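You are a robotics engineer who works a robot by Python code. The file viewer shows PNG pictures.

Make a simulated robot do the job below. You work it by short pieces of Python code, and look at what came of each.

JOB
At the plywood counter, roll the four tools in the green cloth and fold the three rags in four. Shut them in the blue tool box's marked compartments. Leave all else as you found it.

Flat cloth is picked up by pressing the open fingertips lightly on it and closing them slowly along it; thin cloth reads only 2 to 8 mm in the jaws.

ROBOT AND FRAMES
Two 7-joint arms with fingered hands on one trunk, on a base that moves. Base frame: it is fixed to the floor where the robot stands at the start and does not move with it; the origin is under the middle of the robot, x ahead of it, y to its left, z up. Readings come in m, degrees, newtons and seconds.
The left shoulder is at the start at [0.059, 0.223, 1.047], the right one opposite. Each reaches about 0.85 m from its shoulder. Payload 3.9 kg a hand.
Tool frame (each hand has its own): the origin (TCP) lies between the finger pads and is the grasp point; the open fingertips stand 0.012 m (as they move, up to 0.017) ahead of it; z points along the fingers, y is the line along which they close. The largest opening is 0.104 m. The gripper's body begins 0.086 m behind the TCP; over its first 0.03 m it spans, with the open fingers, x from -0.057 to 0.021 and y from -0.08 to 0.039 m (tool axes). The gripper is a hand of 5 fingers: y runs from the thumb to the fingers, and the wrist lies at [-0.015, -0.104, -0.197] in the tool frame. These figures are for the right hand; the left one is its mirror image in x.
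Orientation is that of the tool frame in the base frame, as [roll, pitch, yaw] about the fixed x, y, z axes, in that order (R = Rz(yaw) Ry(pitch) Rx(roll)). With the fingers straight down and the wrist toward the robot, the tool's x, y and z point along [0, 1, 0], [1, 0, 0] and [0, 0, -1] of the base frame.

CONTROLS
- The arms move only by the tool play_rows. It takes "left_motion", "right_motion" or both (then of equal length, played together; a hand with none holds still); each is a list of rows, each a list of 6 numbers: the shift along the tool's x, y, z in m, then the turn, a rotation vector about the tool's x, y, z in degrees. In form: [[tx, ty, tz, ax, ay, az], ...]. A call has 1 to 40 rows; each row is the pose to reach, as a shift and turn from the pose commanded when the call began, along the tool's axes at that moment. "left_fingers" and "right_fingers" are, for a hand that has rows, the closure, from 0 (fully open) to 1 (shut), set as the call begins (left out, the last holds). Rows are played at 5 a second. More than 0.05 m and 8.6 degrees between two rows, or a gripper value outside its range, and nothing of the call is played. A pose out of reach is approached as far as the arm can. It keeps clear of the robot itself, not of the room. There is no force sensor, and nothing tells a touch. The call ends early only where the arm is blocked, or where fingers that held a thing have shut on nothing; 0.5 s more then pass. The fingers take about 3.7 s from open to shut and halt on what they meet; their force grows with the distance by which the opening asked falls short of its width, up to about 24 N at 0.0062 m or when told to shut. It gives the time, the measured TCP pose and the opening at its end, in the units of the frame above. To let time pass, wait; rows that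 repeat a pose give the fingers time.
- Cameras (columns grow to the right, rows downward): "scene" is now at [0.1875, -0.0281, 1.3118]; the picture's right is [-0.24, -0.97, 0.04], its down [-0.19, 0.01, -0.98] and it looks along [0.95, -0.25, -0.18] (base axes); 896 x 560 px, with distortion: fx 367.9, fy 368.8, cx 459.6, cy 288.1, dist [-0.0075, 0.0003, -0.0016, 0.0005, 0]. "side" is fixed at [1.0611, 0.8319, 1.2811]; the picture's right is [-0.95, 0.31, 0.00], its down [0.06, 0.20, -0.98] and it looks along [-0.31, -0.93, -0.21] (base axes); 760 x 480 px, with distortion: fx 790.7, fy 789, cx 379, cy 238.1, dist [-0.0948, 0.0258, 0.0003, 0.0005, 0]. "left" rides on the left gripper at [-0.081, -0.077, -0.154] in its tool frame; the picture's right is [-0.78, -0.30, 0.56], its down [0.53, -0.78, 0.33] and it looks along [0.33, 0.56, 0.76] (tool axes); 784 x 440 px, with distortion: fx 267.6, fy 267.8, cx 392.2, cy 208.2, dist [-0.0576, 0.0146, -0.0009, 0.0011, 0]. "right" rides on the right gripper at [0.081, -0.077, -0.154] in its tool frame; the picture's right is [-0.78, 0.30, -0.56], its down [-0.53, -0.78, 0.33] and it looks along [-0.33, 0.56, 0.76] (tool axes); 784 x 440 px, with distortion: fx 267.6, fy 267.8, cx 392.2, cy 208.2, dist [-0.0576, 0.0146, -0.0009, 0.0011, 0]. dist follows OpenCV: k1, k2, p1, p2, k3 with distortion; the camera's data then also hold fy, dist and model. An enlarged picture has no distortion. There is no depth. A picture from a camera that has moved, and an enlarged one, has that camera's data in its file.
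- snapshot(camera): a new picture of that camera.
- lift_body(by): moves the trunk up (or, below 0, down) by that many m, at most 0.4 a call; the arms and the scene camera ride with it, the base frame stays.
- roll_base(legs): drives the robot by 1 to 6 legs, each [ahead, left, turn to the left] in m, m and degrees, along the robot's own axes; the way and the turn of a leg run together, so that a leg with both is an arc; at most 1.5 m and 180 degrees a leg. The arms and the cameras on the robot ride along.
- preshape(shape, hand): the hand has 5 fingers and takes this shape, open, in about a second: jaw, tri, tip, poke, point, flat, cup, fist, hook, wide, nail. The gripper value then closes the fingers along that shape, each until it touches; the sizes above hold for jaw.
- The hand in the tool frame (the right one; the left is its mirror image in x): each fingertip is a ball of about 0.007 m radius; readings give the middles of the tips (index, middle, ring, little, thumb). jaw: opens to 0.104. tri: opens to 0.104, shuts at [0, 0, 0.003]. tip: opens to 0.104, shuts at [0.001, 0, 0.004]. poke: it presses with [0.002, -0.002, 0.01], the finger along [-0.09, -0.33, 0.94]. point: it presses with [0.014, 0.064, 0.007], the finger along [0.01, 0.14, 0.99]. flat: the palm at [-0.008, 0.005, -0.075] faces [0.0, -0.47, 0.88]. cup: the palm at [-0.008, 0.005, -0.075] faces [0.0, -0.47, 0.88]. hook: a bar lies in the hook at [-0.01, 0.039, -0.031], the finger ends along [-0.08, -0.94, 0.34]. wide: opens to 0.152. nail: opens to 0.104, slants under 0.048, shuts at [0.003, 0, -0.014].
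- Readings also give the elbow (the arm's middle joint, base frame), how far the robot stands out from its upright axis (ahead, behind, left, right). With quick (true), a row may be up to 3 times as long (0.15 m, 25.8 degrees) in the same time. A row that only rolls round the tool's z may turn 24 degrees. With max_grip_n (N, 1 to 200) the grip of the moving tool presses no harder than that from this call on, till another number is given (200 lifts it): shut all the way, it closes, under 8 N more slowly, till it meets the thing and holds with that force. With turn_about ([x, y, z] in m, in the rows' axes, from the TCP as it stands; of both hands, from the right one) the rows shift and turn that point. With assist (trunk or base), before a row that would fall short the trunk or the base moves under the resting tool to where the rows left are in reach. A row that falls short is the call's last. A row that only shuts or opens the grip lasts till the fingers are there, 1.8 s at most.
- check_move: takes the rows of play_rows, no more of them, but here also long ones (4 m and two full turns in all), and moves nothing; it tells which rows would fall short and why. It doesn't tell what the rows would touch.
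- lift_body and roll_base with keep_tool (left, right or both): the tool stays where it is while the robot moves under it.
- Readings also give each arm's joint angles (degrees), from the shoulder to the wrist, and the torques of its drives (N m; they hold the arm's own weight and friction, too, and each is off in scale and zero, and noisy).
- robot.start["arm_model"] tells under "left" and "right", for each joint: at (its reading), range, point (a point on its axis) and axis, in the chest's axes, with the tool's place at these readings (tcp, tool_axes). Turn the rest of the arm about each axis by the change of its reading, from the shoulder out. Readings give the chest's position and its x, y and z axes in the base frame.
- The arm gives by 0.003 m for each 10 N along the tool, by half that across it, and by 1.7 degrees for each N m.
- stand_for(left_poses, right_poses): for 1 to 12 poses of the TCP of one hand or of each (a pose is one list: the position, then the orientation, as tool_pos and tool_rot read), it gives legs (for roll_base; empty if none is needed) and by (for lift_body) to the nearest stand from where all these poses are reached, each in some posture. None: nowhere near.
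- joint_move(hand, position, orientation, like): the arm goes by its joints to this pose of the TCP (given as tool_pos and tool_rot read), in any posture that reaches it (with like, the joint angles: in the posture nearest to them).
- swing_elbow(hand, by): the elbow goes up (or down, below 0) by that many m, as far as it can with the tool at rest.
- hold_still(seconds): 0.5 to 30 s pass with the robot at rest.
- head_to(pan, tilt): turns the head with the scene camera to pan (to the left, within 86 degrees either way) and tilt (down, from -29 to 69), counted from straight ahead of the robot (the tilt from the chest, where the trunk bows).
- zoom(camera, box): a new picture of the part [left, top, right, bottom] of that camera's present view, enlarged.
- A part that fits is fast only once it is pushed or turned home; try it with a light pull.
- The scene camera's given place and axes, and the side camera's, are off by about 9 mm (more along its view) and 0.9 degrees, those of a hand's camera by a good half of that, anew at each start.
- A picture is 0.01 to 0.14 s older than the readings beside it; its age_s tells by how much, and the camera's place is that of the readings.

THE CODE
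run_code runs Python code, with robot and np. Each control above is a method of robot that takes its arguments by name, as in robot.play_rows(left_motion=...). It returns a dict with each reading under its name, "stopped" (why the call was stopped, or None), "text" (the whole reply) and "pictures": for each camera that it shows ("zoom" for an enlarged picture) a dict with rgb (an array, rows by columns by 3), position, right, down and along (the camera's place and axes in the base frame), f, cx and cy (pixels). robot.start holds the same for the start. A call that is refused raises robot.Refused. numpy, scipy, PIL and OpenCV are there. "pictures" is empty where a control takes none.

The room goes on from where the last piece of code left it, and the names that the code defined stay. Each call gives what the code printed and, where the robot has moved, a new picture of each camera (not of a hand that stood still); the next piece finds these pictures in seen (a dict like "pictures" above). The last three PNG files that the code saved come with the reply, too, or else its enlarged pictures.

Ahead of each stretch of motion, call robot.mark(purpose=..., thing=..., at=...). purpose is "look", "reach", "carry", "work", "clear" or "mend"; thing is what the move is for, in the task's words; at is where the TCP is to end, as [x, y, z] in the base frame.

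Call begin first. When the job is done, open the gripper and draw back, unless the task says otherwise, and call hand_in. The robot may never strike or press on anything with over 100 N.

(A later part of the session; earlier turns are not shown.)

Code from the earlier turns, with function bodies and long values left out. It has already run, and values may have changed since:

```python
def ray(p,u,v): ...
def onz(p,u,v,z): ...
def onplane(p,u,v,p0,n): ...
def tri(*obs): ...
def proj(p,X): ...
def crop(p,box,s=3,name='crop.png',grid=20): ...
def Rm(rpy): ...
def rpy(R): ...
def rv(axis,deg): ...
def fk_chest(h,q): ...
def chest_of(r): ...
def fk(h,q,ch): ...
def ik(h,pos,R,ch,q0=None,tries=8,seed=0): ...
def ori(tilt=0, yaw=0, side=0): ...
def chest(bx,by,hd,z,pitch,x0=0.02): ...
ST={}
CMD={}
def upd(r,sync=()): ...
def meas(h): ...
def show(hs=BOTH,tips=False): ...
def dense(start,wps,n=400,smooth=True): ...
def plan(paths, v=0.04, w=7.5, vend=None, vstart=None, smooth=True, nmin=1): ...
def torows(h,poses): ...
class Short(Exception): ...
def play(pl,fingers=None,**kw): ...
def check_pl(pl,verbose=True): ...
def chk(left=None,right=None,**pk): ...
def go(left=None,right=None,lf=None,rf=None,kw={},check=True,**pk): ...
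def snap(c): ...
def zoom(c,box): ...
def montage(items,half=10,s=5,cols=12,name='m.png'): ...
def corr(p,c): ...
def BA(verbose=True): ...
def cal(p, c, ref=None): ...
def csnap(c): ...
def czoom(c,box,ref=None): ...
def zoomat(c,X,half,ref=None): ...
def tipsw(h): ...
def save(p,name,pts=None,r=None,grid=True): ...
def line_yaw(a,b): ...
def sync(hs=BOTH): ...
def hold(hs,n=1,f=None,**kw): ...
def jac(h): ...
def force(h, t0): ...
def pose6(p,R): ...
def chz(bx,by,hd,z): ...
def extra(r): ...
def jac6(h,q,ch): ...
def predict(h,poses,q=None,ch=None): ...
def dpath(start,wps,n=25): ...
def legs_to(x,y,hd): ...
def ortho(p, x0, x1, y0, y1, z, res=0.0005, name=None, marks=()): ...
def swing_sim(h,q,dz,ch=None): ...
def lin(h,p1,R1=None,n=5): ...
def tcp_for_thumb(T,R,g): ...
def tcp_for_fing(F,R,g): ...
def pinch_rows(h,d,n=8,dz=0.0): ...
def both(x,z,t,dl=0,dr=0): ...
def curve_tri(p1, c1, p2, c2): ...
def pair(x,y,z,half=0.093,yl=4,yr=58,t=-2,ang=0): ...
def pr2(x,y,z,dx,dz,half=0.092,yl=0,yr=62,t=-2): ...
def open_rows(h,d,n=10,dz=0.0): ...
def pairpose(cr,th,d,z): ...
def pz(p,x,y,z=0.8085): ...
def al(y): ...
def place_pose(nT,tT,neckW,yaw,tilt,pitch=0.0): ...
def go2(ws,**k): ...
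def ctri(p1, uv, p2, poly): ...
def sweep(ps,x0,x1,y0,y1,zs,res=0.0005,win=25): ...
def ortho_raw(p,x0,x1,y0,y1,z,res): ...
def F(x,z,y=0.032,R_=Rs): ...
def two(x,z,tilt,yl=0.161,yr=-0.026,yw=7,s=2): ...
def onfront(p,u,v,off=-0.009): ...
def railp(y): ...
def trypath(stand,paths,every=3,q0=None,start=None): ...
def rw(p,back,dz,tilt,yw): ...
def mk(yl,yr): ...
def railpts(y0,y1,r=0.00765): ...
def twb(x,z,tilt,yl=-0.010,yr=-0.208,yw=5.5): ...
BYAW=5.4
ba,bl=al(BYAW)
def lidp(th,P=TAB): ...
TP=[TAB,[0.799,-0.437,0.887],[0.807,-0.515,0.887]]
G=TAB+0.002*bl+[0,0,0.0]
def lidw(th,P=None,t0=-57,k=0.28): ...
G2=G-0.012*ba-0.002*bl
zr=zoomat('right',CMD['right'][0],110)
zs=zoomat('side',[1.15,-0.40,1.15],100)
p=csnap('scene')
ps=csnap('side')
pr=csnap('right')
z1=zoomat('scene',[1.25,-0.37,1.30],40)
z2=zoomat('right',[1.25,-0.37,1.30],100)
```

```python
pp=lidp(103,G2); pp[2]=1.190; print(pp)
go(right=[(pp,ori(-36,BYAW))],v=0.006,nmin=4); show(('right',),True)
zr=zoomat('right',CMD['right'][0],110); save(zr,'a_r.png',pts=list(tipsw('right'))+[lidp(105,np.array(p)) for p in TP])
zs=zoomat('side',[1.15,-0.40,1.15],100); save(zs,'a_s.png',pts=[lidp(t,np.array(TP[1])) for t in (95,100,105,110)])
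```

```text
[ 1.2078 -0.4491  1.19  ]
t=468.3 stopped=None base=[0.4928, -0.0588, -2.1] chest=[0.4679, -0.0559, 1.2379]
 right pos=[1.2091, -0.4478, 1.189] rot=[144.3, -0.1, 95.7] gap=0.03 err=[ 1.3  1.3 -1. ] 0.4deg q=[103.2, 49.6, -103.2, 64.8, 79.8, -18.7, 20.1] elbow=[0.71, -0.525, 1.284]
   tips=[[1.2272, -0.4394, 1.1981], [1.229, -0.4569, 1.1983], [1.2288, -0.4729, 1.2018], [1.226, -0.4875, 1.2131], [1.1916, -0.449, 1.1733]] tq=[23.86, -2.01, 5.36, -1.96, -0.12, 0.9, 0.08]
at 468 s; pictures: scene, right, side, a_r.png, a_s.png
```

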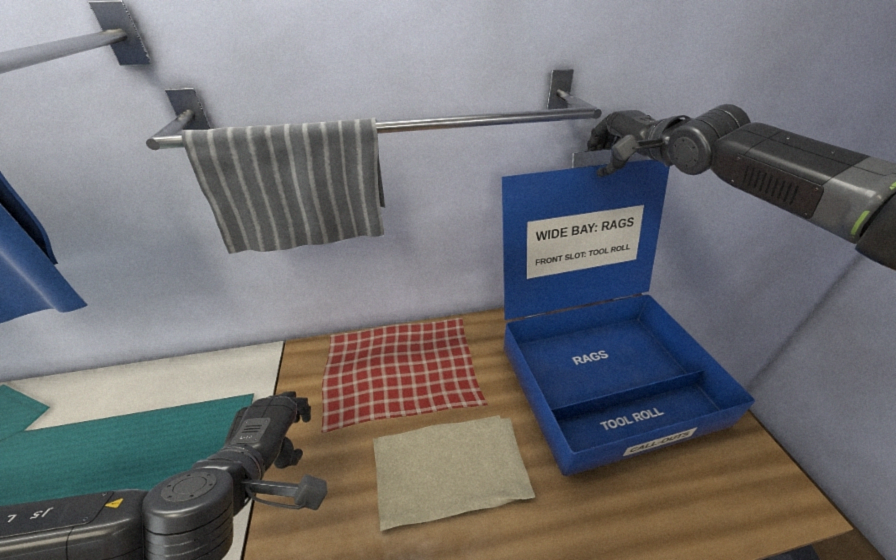

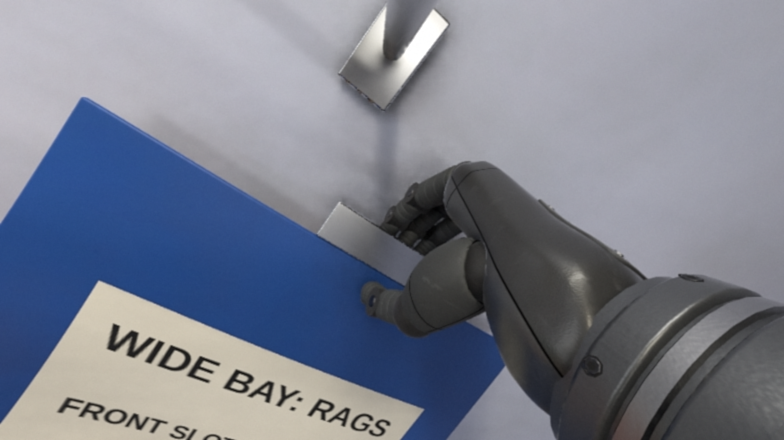

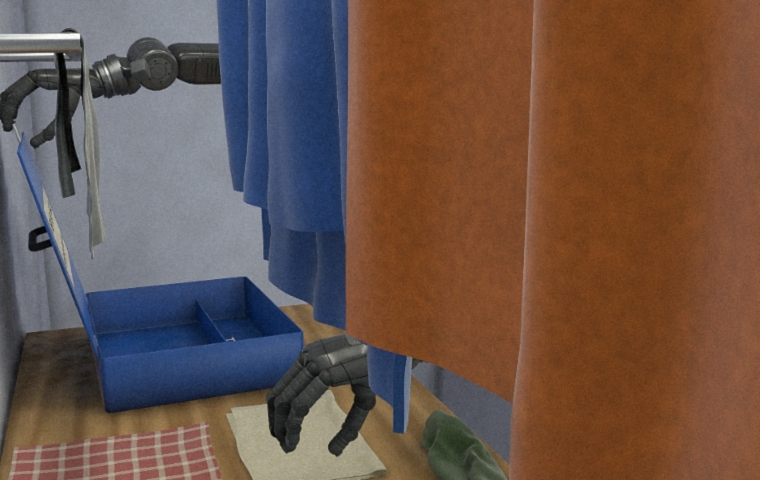

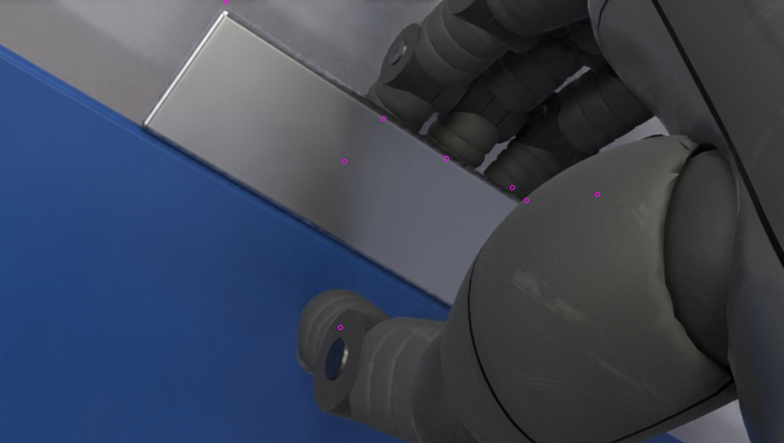

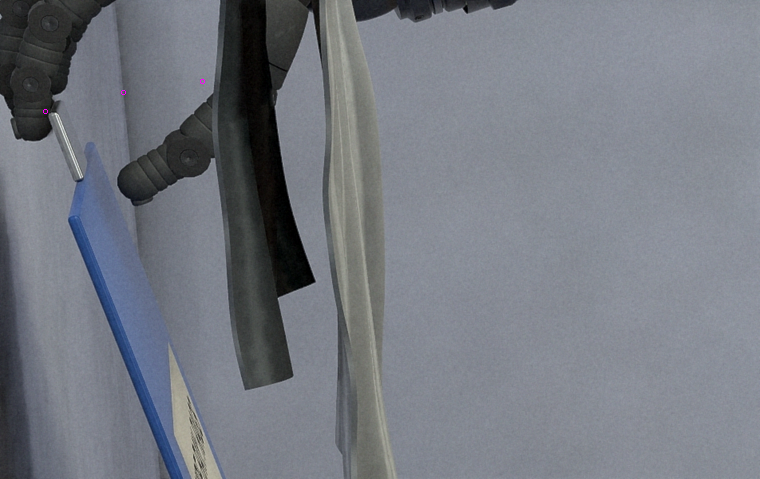

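```python
zb=zoomat('scene',[0.98,-0.45,0.84],150); save(zb,'a_b.png')
zs=zoomat('side',[0.98,-0.45,0.84],140); save(zs,'a_s.png')
zg=zoomat('scene',[0.867,-0.107,0.803],130); ortho(zg,0.75,1.0,-0.28,0.07,0.804,0.0004,'a_o.png')
```

```text
at 468 s; pictures: a_b.png, a_s.png, a_o.png
```

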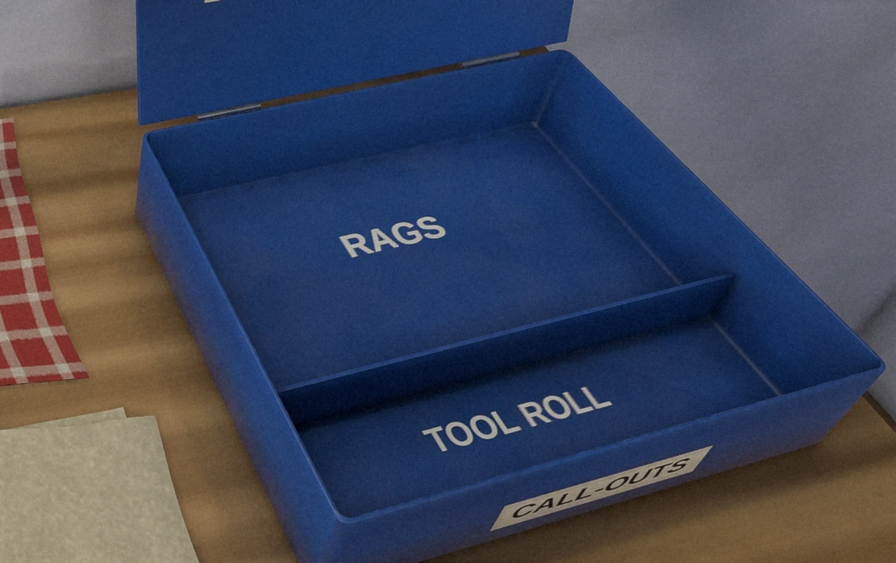

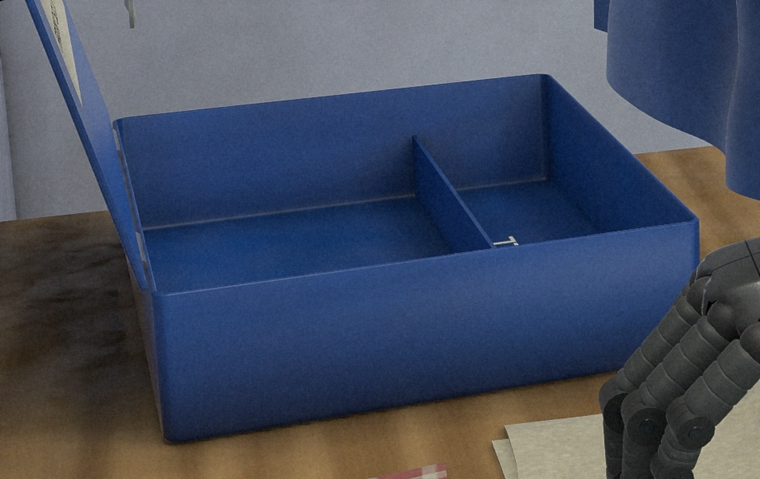

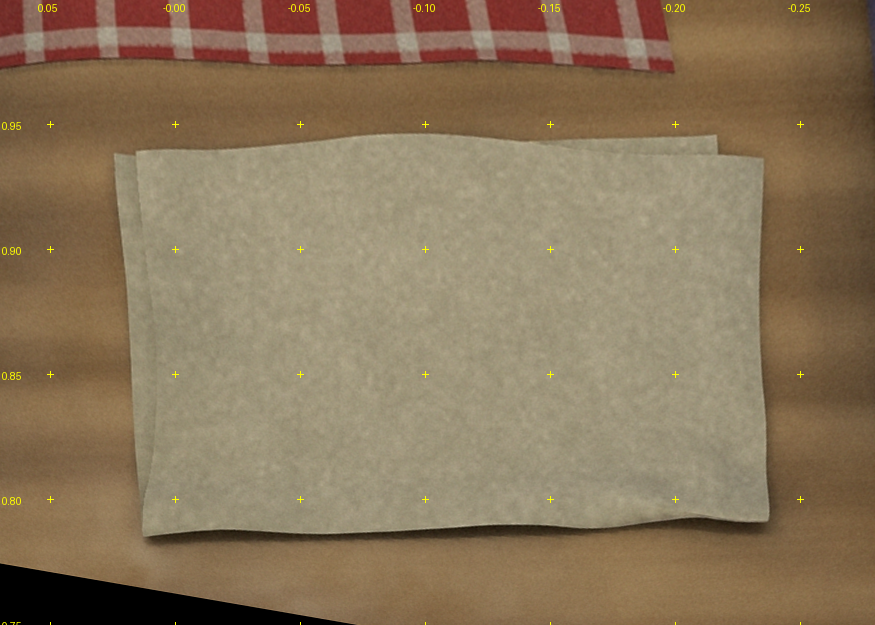

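```python
B={}
for n,a,b in [('divtop',(733,274),(415,136)),('divbot',(710,316),(417,195)),('floorFR',(779,395),(547,179)),('rimFR',(887,367),(549,73)),('rimFL',(336,524),(699,220)),('rimBL',(144,131),(156,295)),('rimBR',(567,49),(116,119))]:
    X,e=tri((zb,*a),(zs,*b)); B[n]=X; print(n,np.round(X,4),e)
print('floorBR',onz(zb,536,125,0.804),'divL',onz(zb,281,393,B['divtop'][2]))
O=B['rimFL'].copy(); O[2]=0
for n in B: print(n,np.round([np.dot(B[n]-O,bl),np.dot(B[n]-O,ba)],4))
def bx_(d,s,z): # d: depth from the front rim, s: to the right of the left rim
    return O+d*bl-s*ba+[0,0,z]
RC=np.array([0.864,-0.108,0.8095])
w=[(np.array([1.213,-0.449,1.203]),ori(-36,BYAW)),(np.array([1.20,-0.452,1.230]),ori(-36,BYAW)),(np.array([1.10,-0.43,1.20]),ori(-30,15)),(np.array([0.95,-0.27,1.02]),ori(-12,55)),(RC+[0.005,-0.01,0.07],ori(0,90)),(RC,ori(0,92.5)),
   (RC+[0,0,0.16],ori(0,92.5)),(np.array([0.95,-0.27,1.03]),ori(-10,50)),(bx_(0.25,0.26,0.96),ori(-20,BYAW)),(bx_(0.18,0.26,0.83),ori(-15,BYAW))]
out=predict('right',dpath(CMD['right'],w,n=80))
for o in out[::4]+[out[-1]]: print(np.round(o[0]),np.round(o[1],3),np.round(o[2],3),round(o[3],4))
```

```text
divtop [ 0.9459 -0.6378  0.8495] [0.0002, 0.0002]
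divbot [ 0.9453 -0.6412  0.8036] [0.0009, 0.0009]
floorFR [ 0.863  -0.6217  0.8206] [0.0098, 0.0098]
rimFR [ 0.8479 -0.6479  0.8857] [0.0002, 0.0002]
rimFL [ 0.8154 -0.2921  0.8858] [0.0005, 0.0005]
rimBL [ 1.1111 -0.2694  0.8833] [0.0016, 0.0016]
rimBR [ 1.1435 -0.6236  0.883 ] [0.0006, 0.0006]
floorBR [ 1.1391 -0.6212  0.804 ] divL [ 0.9127 -0.3048  0.8495]
divtop [ 0.0974 -0.3565]
divbot [ 0.0965 -0.3598]
floorFR [ 0.0164 -0.3327]
rimFR [-0.0011 -0.3573]
rimFL [0. 0.]
rimBL [ 0.2966 -0.0052]
rimBR [ 0.2955 -0.361 ]
[ 103.   50. -103.   65.   79.  -18.   21.] [ 0.71  -0.525  1.284] [ 1.01  -0.483  1.288] 0.0
[ 108.   55. -101.   72.   87.  -25.   12.] [ 0.682 -0.544  1.296] [ 0.979 -0.493  1.33 ] 0.0
[ 110.   66. -102.   89.   91.  -30.    7.] [ 0.629 -0.576  1.284] [ 0.918 -0.494  1.317] 0.0
[ 107.   71. -101.   97.  101.  -32.   -7.] [ 0.608 -0.586  1.271] [ 0.893 -0.486  1.293] 0.0
[ 102.   71. -102.  103.  106.  -33.  -17.] [ 0.607 -0.587  1.26 ] [ 0.882 -0.458  1.255] 0.0
[  98.   68. -104.  107.  108.  -33.  -24.] [ 0.626 -0.58   1.252] [ 0.879 -0.419  1.212] 0.0
[  93.   62. -106.  110.  107.  -33.  -29.] [ 0.657 -0.565  1.242] [ 0.878 -0.37   1.173] 0.0
[  90.   52. -109.  111.  102.  -32.  -28.] [ 0.705 -0.533  1.232] [ 0.875 -0.3    1.137] 0.0
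[  86.   40. -111.  107.  100.  -33.  -33.] [ 0.751 -0.486  1.211] [ 0.879 -0.237  1.095] 0.0
[  76.   33. -112.   97.  101.  -31.  -44.] [ 0.766 -0.452  1.161] [ 0.883 -0.213  1.017] 0.0
[  80.   34. -111.  100.  102.  -34.  -42.] [ 0.766 -0.459  1.181] [ 0.884 -0.212  1.05 ] 0.0
[  91.   38. -107.  109.  107.  -41.  -36.] [ 0.761 -0.475  1.236] [ 0.884 -0.212  1.151] 0.0
[  97.   44. -108.  114.  103.  -38.  -23.] [ 0.737 -0.503  1.26 ] [ 0.87  -0.24   1.186] 0.0
[ 100.   56. -108.  115.  101.  -36.  -17.] [ 0.686 -0.546  1.265] [ 0.869 -0.312  1.204] 0.0
[ 100.   64. -108.  111.  101.  -34.  -13.] [ 0.643 -0.572  1.26 ] [ 0.873 -0.382  1.207] 0.0
[  99.   69. -109.  103.  101.  -30.  -14.] [ 0.622 -0.582  1.253] [ 0.885 -0.443  1.195] 0.0
[  95.   69. -107.   90.  107.  -25.  -20.] [ 0.622 -0.582  1.243] [ 0.907 -0.509  1.173] 0.0
[  89.   66. -106.   77.  111.  -19.  -22.] [ 0.636 -0.576  1.23 ] [ 0.925 -0.555  1.142] 0.0
[  94.   62. -122.   74.   96.   -7.    5.] [ 0.653 -0.567  1.239] [ 0.926 -0.559  1.106] 0.0
[  88.   62. -124.   73.   97.   -1.    4.] [ 0.653 -0.567  1.221] [ 0.905 -0.563  1.052] 0.0
[  86.   60. -136.   74.  104.    9.    1.] [ 0.66  -0.563  1.212] [ 0.869 -0.563  0.994] 0.0
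at 468 s; pictures: none, as the robot has not moved
```

```python
BYAW2=5.0; ba2,bl2=al(BYAW2)
def bx_(d,s,z): return O+d*bl2-s*ba2+[0,0,z]
robot.mark(purpose='clear',thing='tool box lid',at=[1.17,-0.45,1.228])
go(right=[(np.array([1.2135,-0.449,1.194]),ori(-37,BYAW)),(np.array([1.214,-0.450,1.208]),ori(-37,BYAW)),(np.array([1.200,-0.452,1.229]),ori(-36,BYAW)),(np.array([1.17,-0.45,1.230]),ori(-35,8))],v=0.015,vstart=0.003,vend=0.015)
robot.mark(purpose='reach',thing='beige rag',at=RC.tolist())
go(right=[(np.array([1.09,-0.42,1.19]),ori(-28,18)),(np.array([0.95,-0.26,1.02]),ori(-12,58)),(RC+[0.004,-0.008,0.075],ori(0,90)),(RC+[0,0,0.018],ori(0,92.5))],rf=0.42,v=0.045,vstart=0.02,vend=0.01)
show(('right',),True)
zs=zoomat('side',[1.1,-0.40,1.1],190); save(zs,'a_s.png',pts=[lidp(t,np.array(TP[1])) for t in (95,100,105,110)])
```

```text
t=474.4 stopped=None base=[0.4928, -0.0588, -2.1] chest=[0.4672, -0.0545, 1.2378]
 right pos=[0.8645, -0.108, 0.8269] rot=[-179.9, -0.4, -177.5] gap=0.0596 err=[ 0.5  0.  -0.6] 0.4deg q=[76.6, 33.1, -111.0, 97.1, 101.5, -32.8, -44.1] elbow=[0.765, -0.454, 1.164]
   tips=[[0.8567, -0.071, 0.8238], [0.8747, -0.071, 0.8227], [0.8911, -0.0692, 0.8274], [0.905, -0.0663, 0.8381], [0.8658, -0.1454, 0.8244]] tq=[19.79, 1.08, 5.12, 0.12, 0.39, 0.46, 0.03]
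at 474 s; pictures: scene, right, side, a_s.png
```

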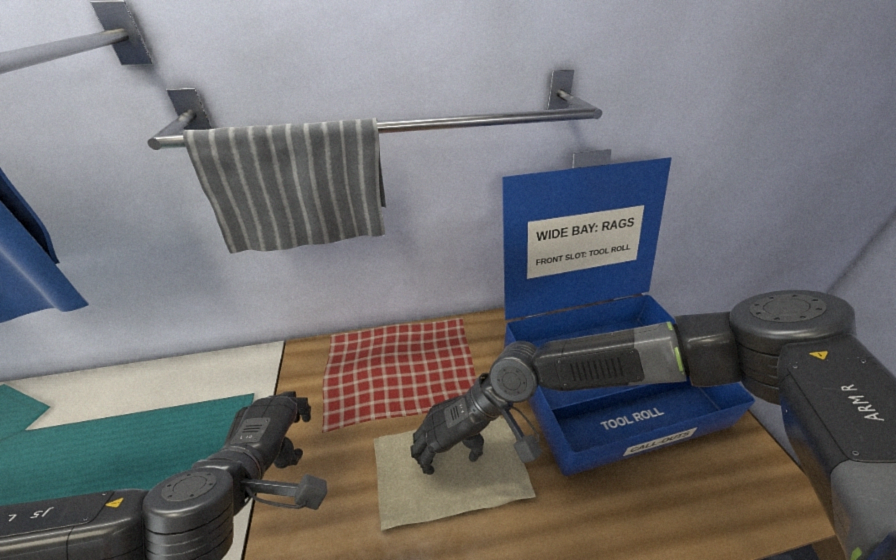

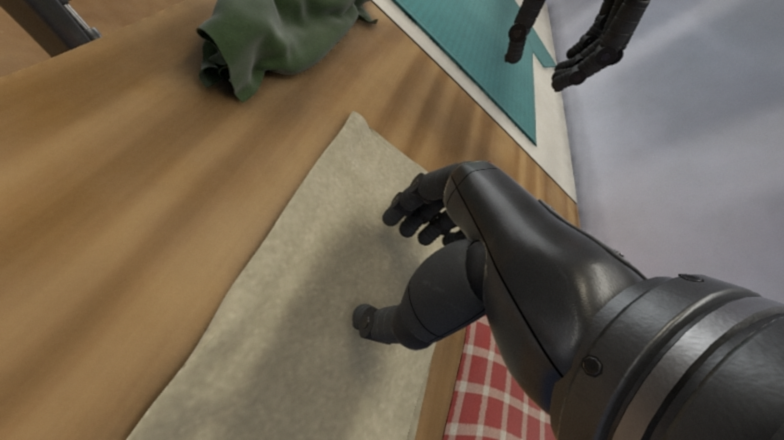

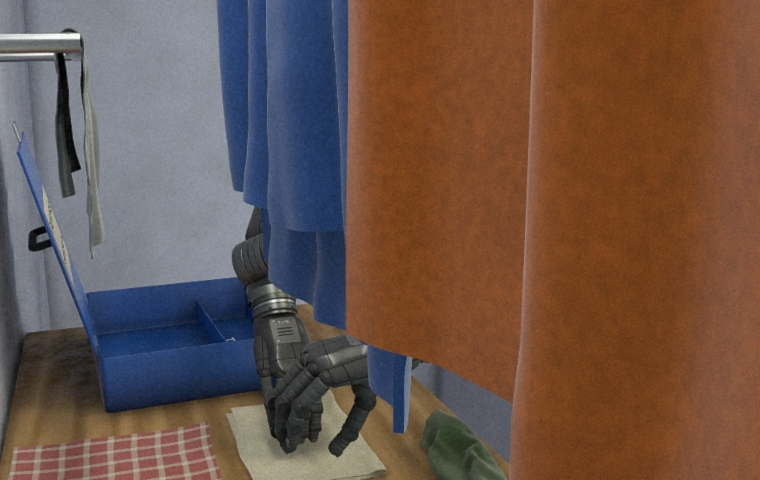

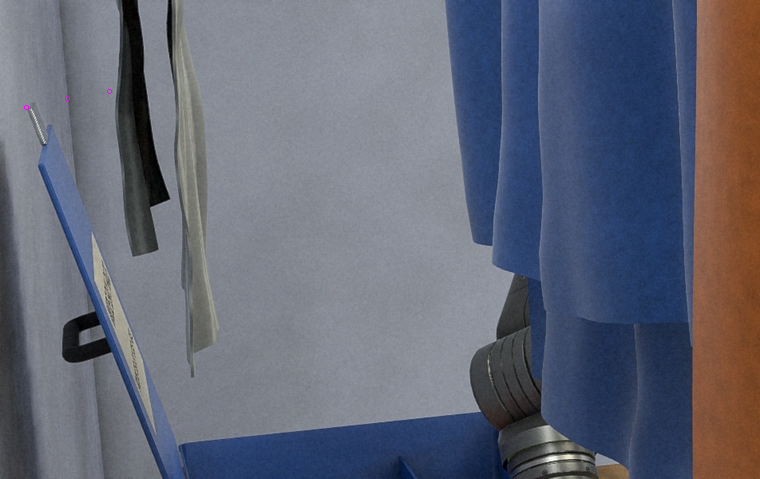

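```python
t0=ST['right_joint torques']
go(right=[(np.array([0.864,-0.108,0.8108]),ori(-1,92.5))],v=0.008,vend=0.003); show(('right',),True); print(force('right',t0))
robot.mark(purpose='work',thing='beige rag',at=[0.864,-0.108,0.845])
hold('right',2,1.0,max_grip_n=18); show(('right',),True); print(force('right',t0))
pr=csnap('right'); save(pr,'a_r.png')
```

```text
t=475.4 stopped=None base=[0.4928, -0.0588, -2.1] chest=[0.4665, -0.0545, 1.2379]
 right pos=[0.8652, -0.1073, 0.8127] rot=[179.2, -0.2, -177.6] gap=0.0596 err=[1.2 0.7 1.9] 0.3deg q=[74.0, 32.9, -110.1, 95.1, 102.2, -31.9, -47.1] elbow=[0.762, -0.453, 1.151]
   tips=[[0.8574, -0.0703, 0.8101], [0.8754, -0.0703, 0.8091], [0.8919, -0.0686, 0.8139], [0.9057, -0.0658, 0.8247], [0.8665, -0.1446, 0.8096]] tq=[18.97, 0.41, 4.11, -0.22, 0.05, 0.39, 0.08]
[-0.6078 -1.5329  3.7114]
t=478.6 stopped=None base=[0.4928, -0.0588, -2.1] chest=[0.4664, -0.0544, 1.2378]
 right pos=[0.8649, -0.1068, 0.8128] rot=[179.1, -0.2, -177.6] gap=0.0 err=[0.9 1.2 2. ] 0.2deg q=[73.9, 32.9, -110.1, 95.1, 102.2, -31.9, -47.2] elbow=[0.762, -0.452, 1.151]
   tips=[[0.8611, -0.1046, 0.8084], [0.8746, -0.1045, 0.8088], [0.8929, -0.1056, 0.8116], [0.9083, -0.1027, 0.8247], [0.8665, -0.1177, 0.8092]] tq=[18.08, 1.69, 4.26, -0.38, -0.06, 0.35, 0.01]
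[-0.2031  0.1528  3.8438]
at 479 s; pictures: scene, right, side, a_r.png
```

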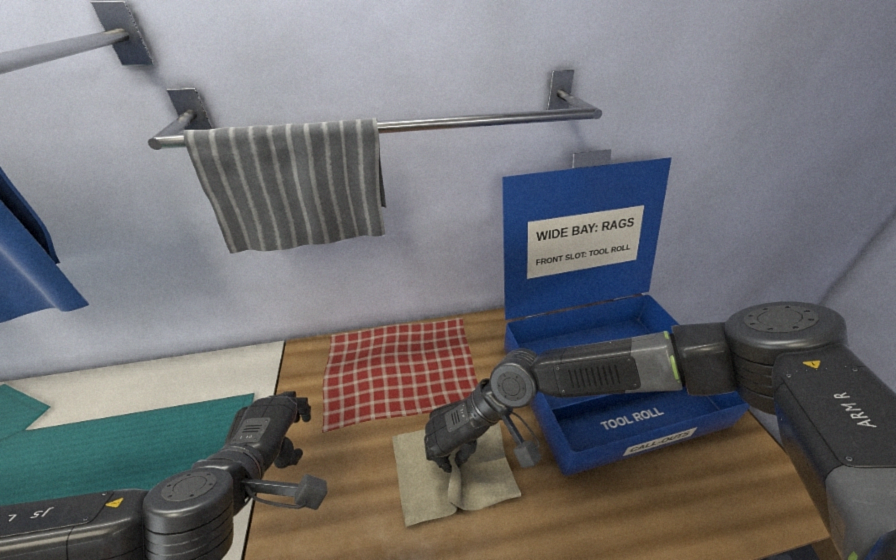

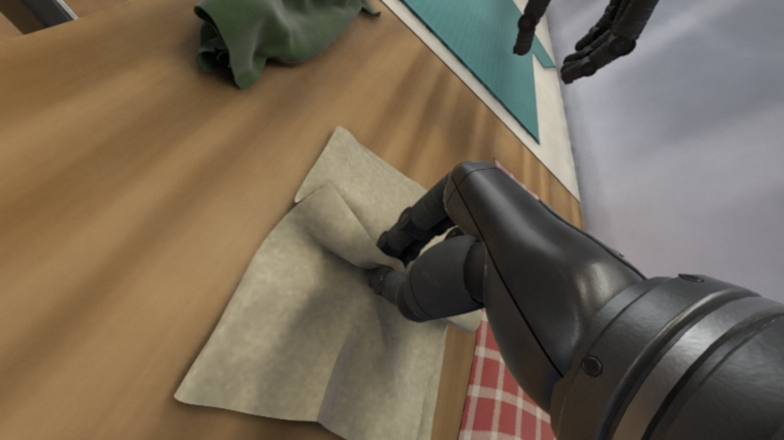

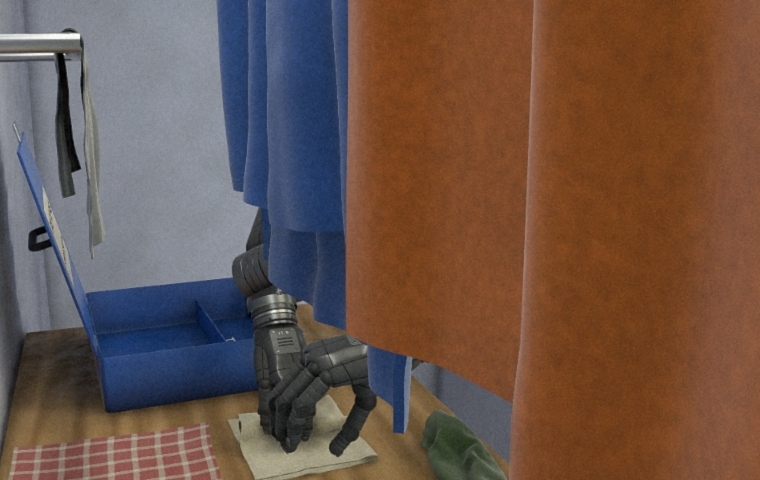

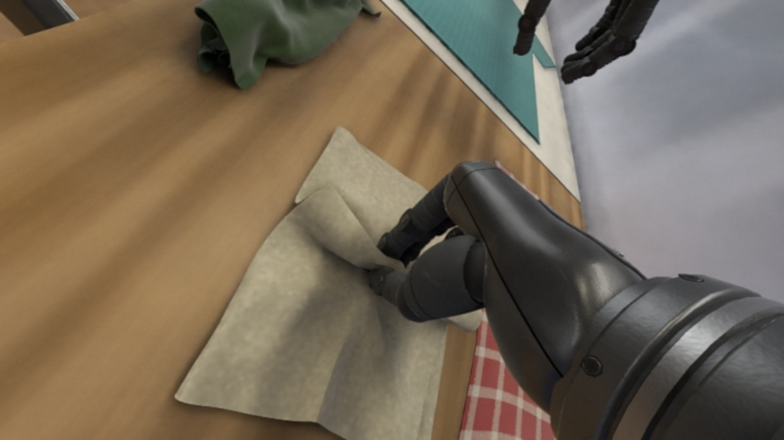

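```python
go(right=[(np.array([0.864,-0.109,0.855]),ori(-1,92.5))],v=0.012,vstart=0.005); show(('right',),True)
zs=zoomat('side',[0.88,-0.11,0.83],90); save(zs,'a_s.png')
zl=zoomat('left',[0.88,-0.11,0.83],150); save(zl,'a_l.png')
zb=zoomat('scene',[0.86,-0.11,0.82],100); save(zb,'a_b.png')
```

```text
t=480.2 stopped=None base=[0.4928, -0.0588, -2.1] chest=[0.4672, -0.0546, 1.2363]
 right pos=[0.8645, -0.1093, 0.8545] rot=[179.2, -0.3, -177.6] gap=0.0 err=[ 0.5 -0.3 -0.5] 0.4deg q=[79.7, 35.1, -110.2, 100.6, 102.8, -34.1, -43.0] elbow=[0.763, -0.464, 1.178]
   tips=[[0.8588, -0.1061, 0.8505], [0.8755, -0.106, 0.8508], [0.8925, -0.1081, 0.8533], [0.9079, -0.1051, 0.8663], [0.866, -0.1188, 0.8516]] tq=[19.77, 0.71, 5.06, -0.12, 0.39, 0.5, 0.02]
at 480 s; pictures: scene, right, side, a_s.png, a_l.png, a_b.png
```

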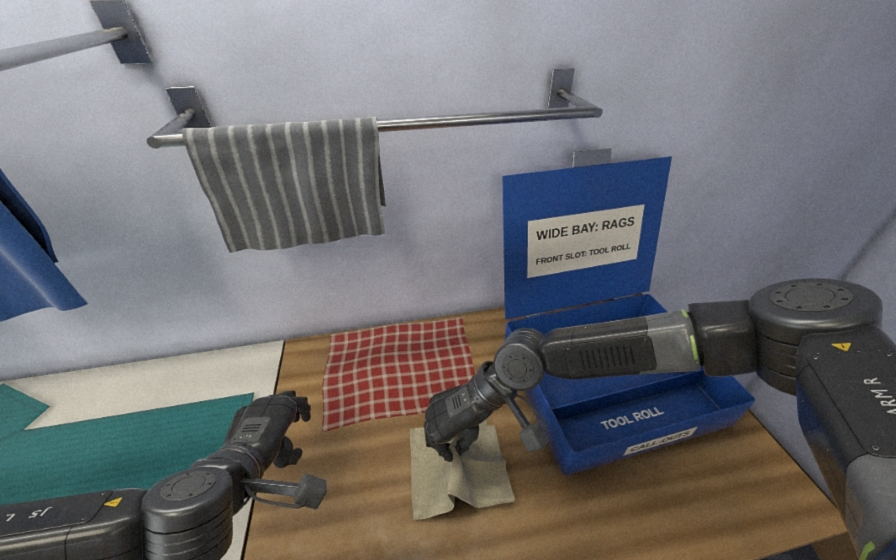

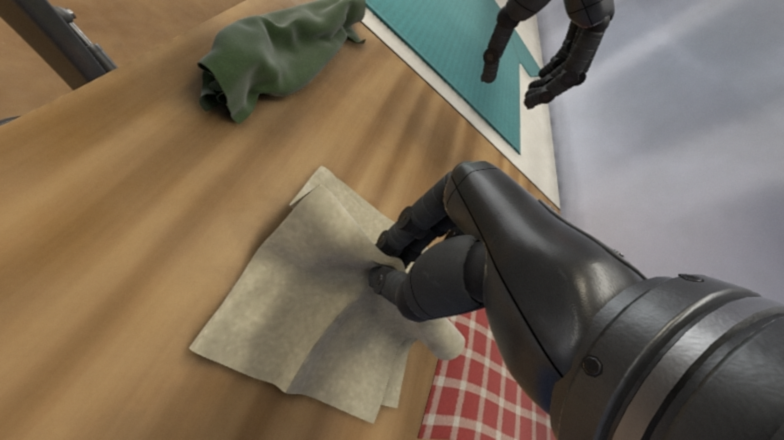

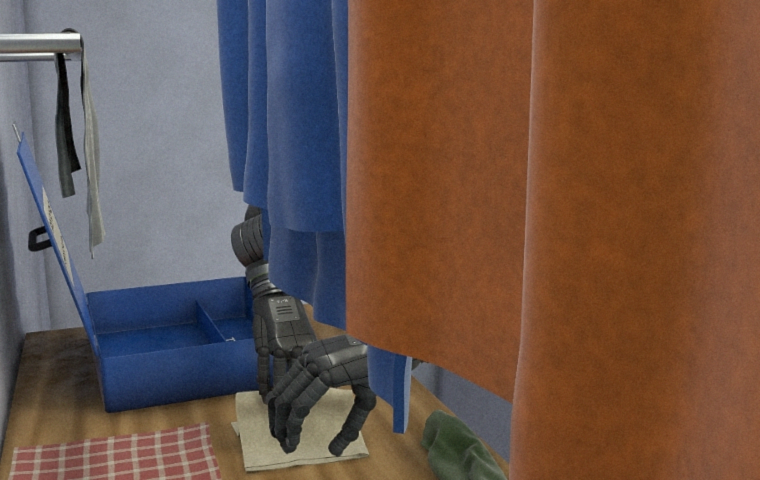

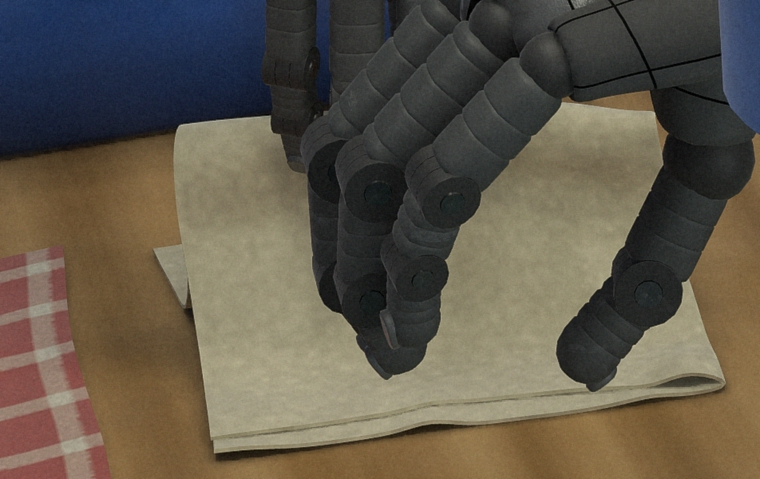

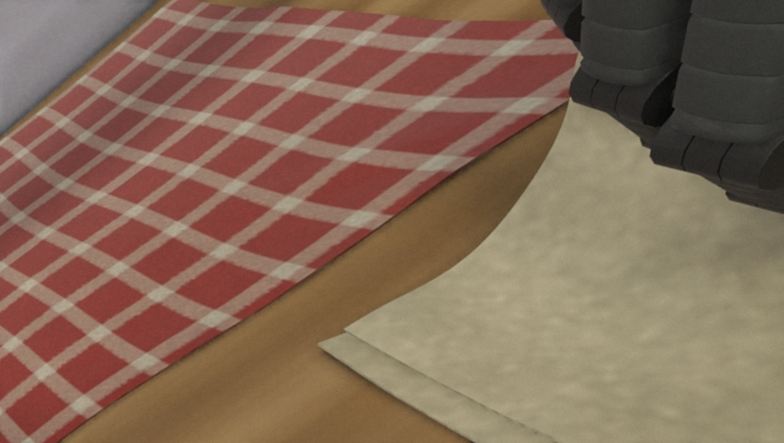

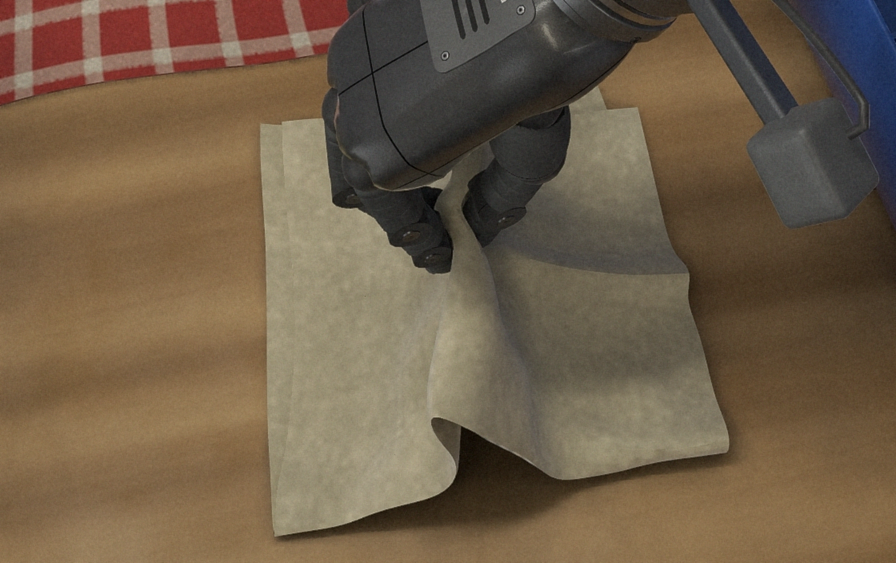

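```python
robot.mark(purpose='carry',thing='beige rag',at=bx_(0.19,0.262,0.835).tolist())
go(right=[(np.array([0.864,-0.109,0.93]),ori(-1,92.5)),(np.array([0.885,-0.17,1.005]),ori(-3,74)),(np.array([0.98,-0.37,1.025]),ori(-10,32)),(bx_(0.235,0.262,1.0),ori(-15,BYAW2))],v=0.03,vstart=0.012,vend=0.01,w=6); show(('right',),True)
c=CMD['right'][0]-[0,0,0.05]
zs=zoomat('side',c,110); save(zs,'a_s.png')
zb=zoomat('scene',c,110); save(zb,'a_b.png')
```

```text
t=485.8 stopped=None base=[0.4928, -0.0588, -2.1] chest=[0.467, -0.0563, 1.2366]
 right pos=[1.0738, -0.532, 0.9995] rot=[164.9, 0.2, 94.8] gap=0.0 err=[ 1.5  0.6 -0.5] 0.3deg q=[95.5, 66.9, -110.9, 78.4, 88.7, -22.7, 8.0] elbow=[0.631, -0.579, 1.243]
   tips=[[1.0777, -0.5262, 0.9964], [1.0784, -0.5428, 0.9967], [1.0764, -0.5599, 0.9985], [1.0767, -0.5754, 1.0119], [1.0644, -0.533, 0.9952]] tq=[19.12, -1.52, 5.53, -1.7, -0.12, 0.79, 0.09]
at 487 s; pictures: scene, right, side, a_s.png, a_b.png
```

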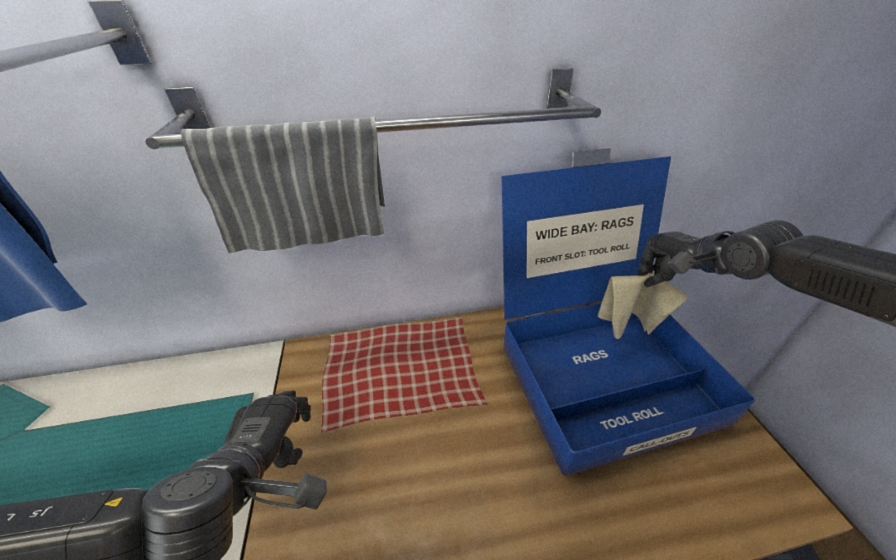

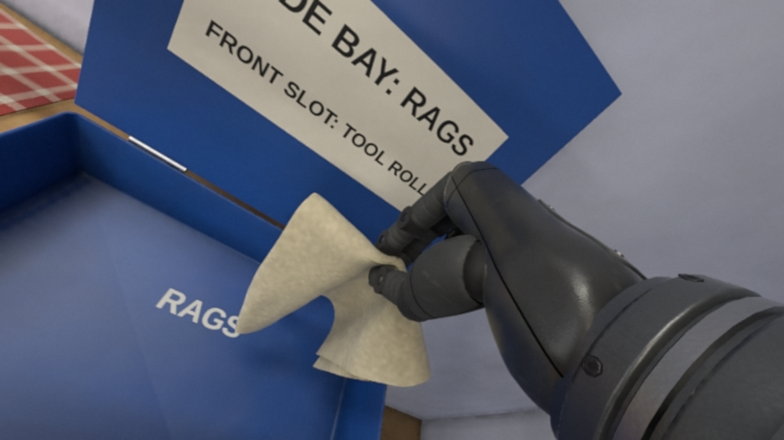

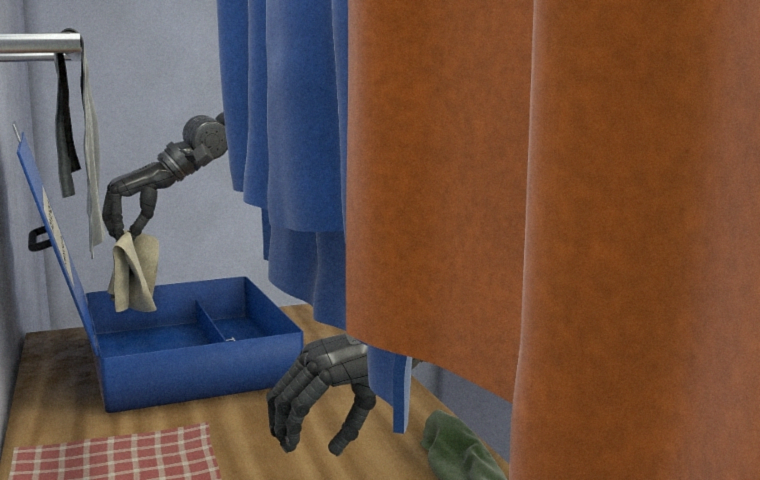

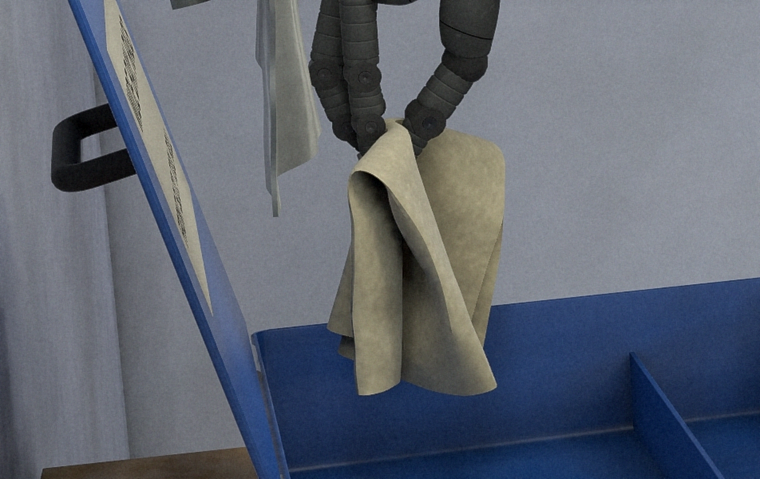

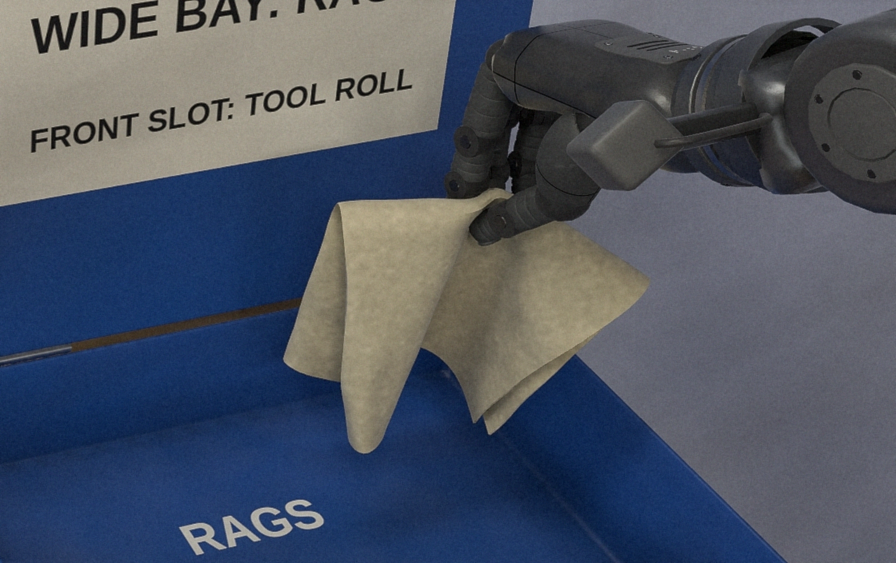

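```python
def bw(d,s,z,t=-10,yw=0,sd=0): return (bx_(d,s,z),ori(t,BYAW2+yw,sd))
S=0.256
w=[bw(0.13,S,0.998,-12),bw(0.060,S,0.985,-8),bw(0.055,S,0.948,-5),bw(0.10,S,0.905,-3),bw(0.15,S,0.872,-3),bw(0.195,S,0.842,-5),bw(0.232,S,0.824,-7)]
robot.mark(purpose='carry',thing='beige rag',at=w[-1][0].tolist())
go(right=w[:3],v=0.025,vend=0.012)
go(right=w[3:],v=0.014,vstart=0.012,vend=0.006); show(('right',),True)
c=bx_(0.19,S,0.81)
zs=zoomat('side',c,100); save(zs,'a_s.png')
zb=zoomat('scene',c,90); save(zb,'a_b.png')
```

```text
t=494.2 stopped=None base=[0.4928, -0.0588, -2.1] chest=[0.4671, -0.056, 1.2369]
 right pos=[1.0695, -0.5267, 0.8234] rot=[173.1, 0.0, 95.0] gap=0.0 err=[ 0.7  0.2 -0.6] 0.1deg q=[72.4, 53.4, -106.8, 57.9, 107.6, -14.2, -11.9] elbow=[0.685, -0.539, 1.167]
   tips=[[1.0729, -0.5209, 0.8197], [1.0737, -0.5375, 0.8201], [1.0721, -0.5546, 0.8223], [1.0743, -0.5699, 0.8356], [1.0596, -0.5278, 0.8205]] tq=[20.77, 4.32, 4.08, -1.88, -0.04, 0.67, 0.09]
at 494 s; pictures: scene, right, side, a_s.png, a_b.png
```

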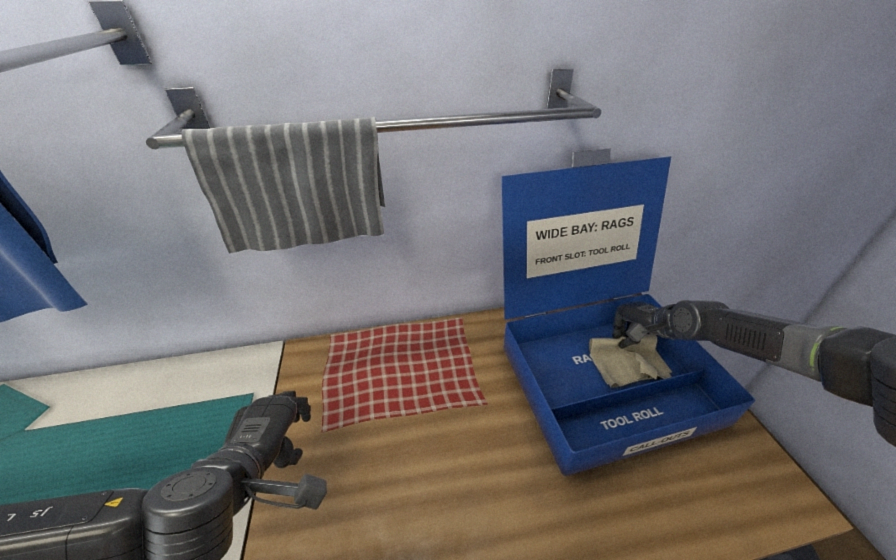

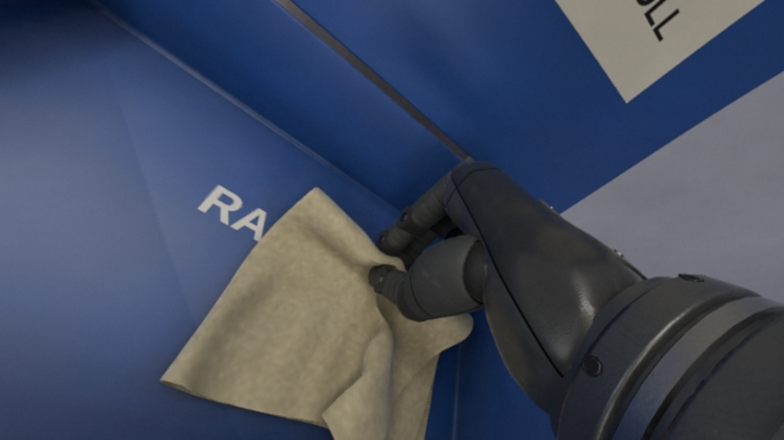

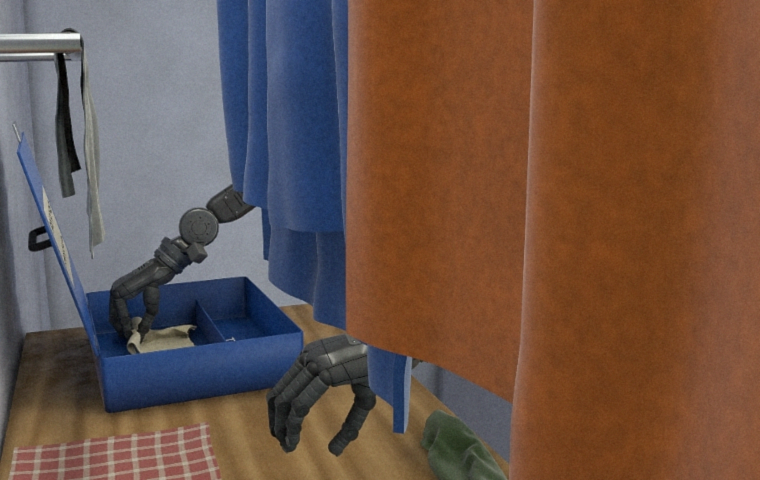

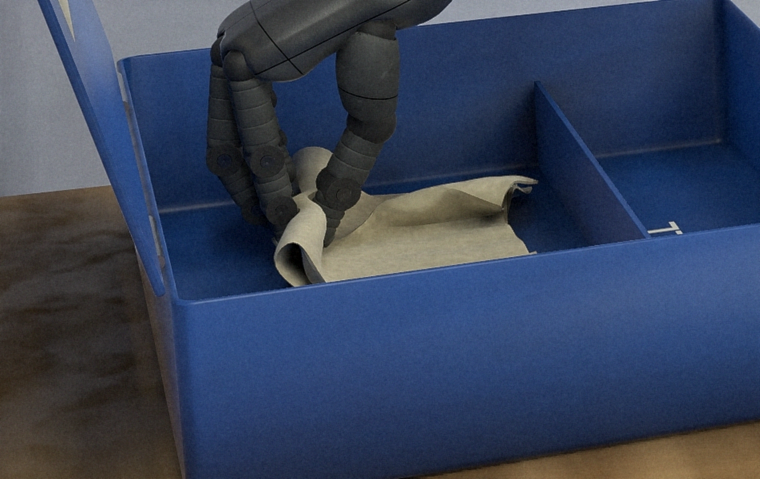

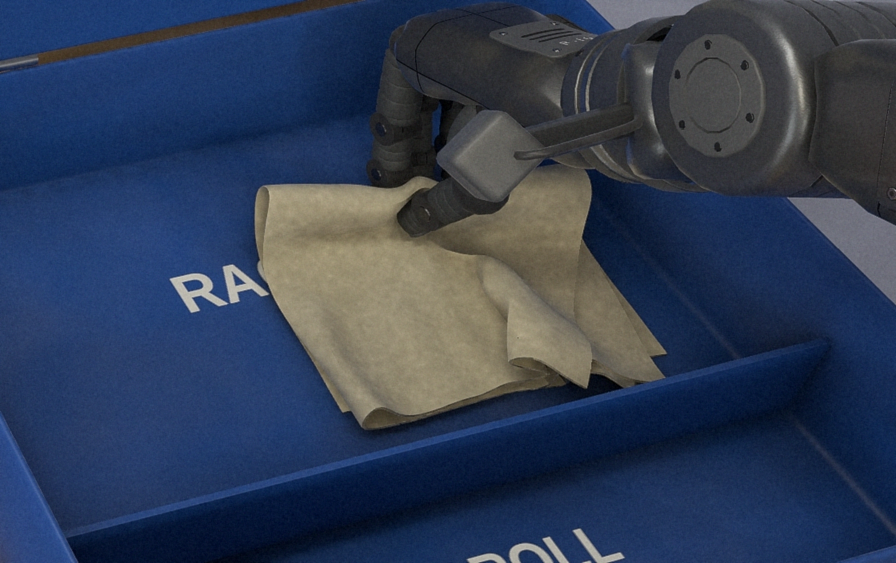

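```python
zr=czoom('right',[230,260,550,440]); save(zr,'a_r.png')
zb=zoomat('scene',bx_(0.17,0.29,0.81),50); save(zb,'a_b.png')
zb2=zoomat('scene',bx_(0.19,0.256,0.81),90); ortho(zb2,0.93,1.15,-0.66,-0.40,0.812,0.0003,'a_o.png')
```

```text
at 494 s; pictures: a_r.png, a_b.png, a_o.png
```

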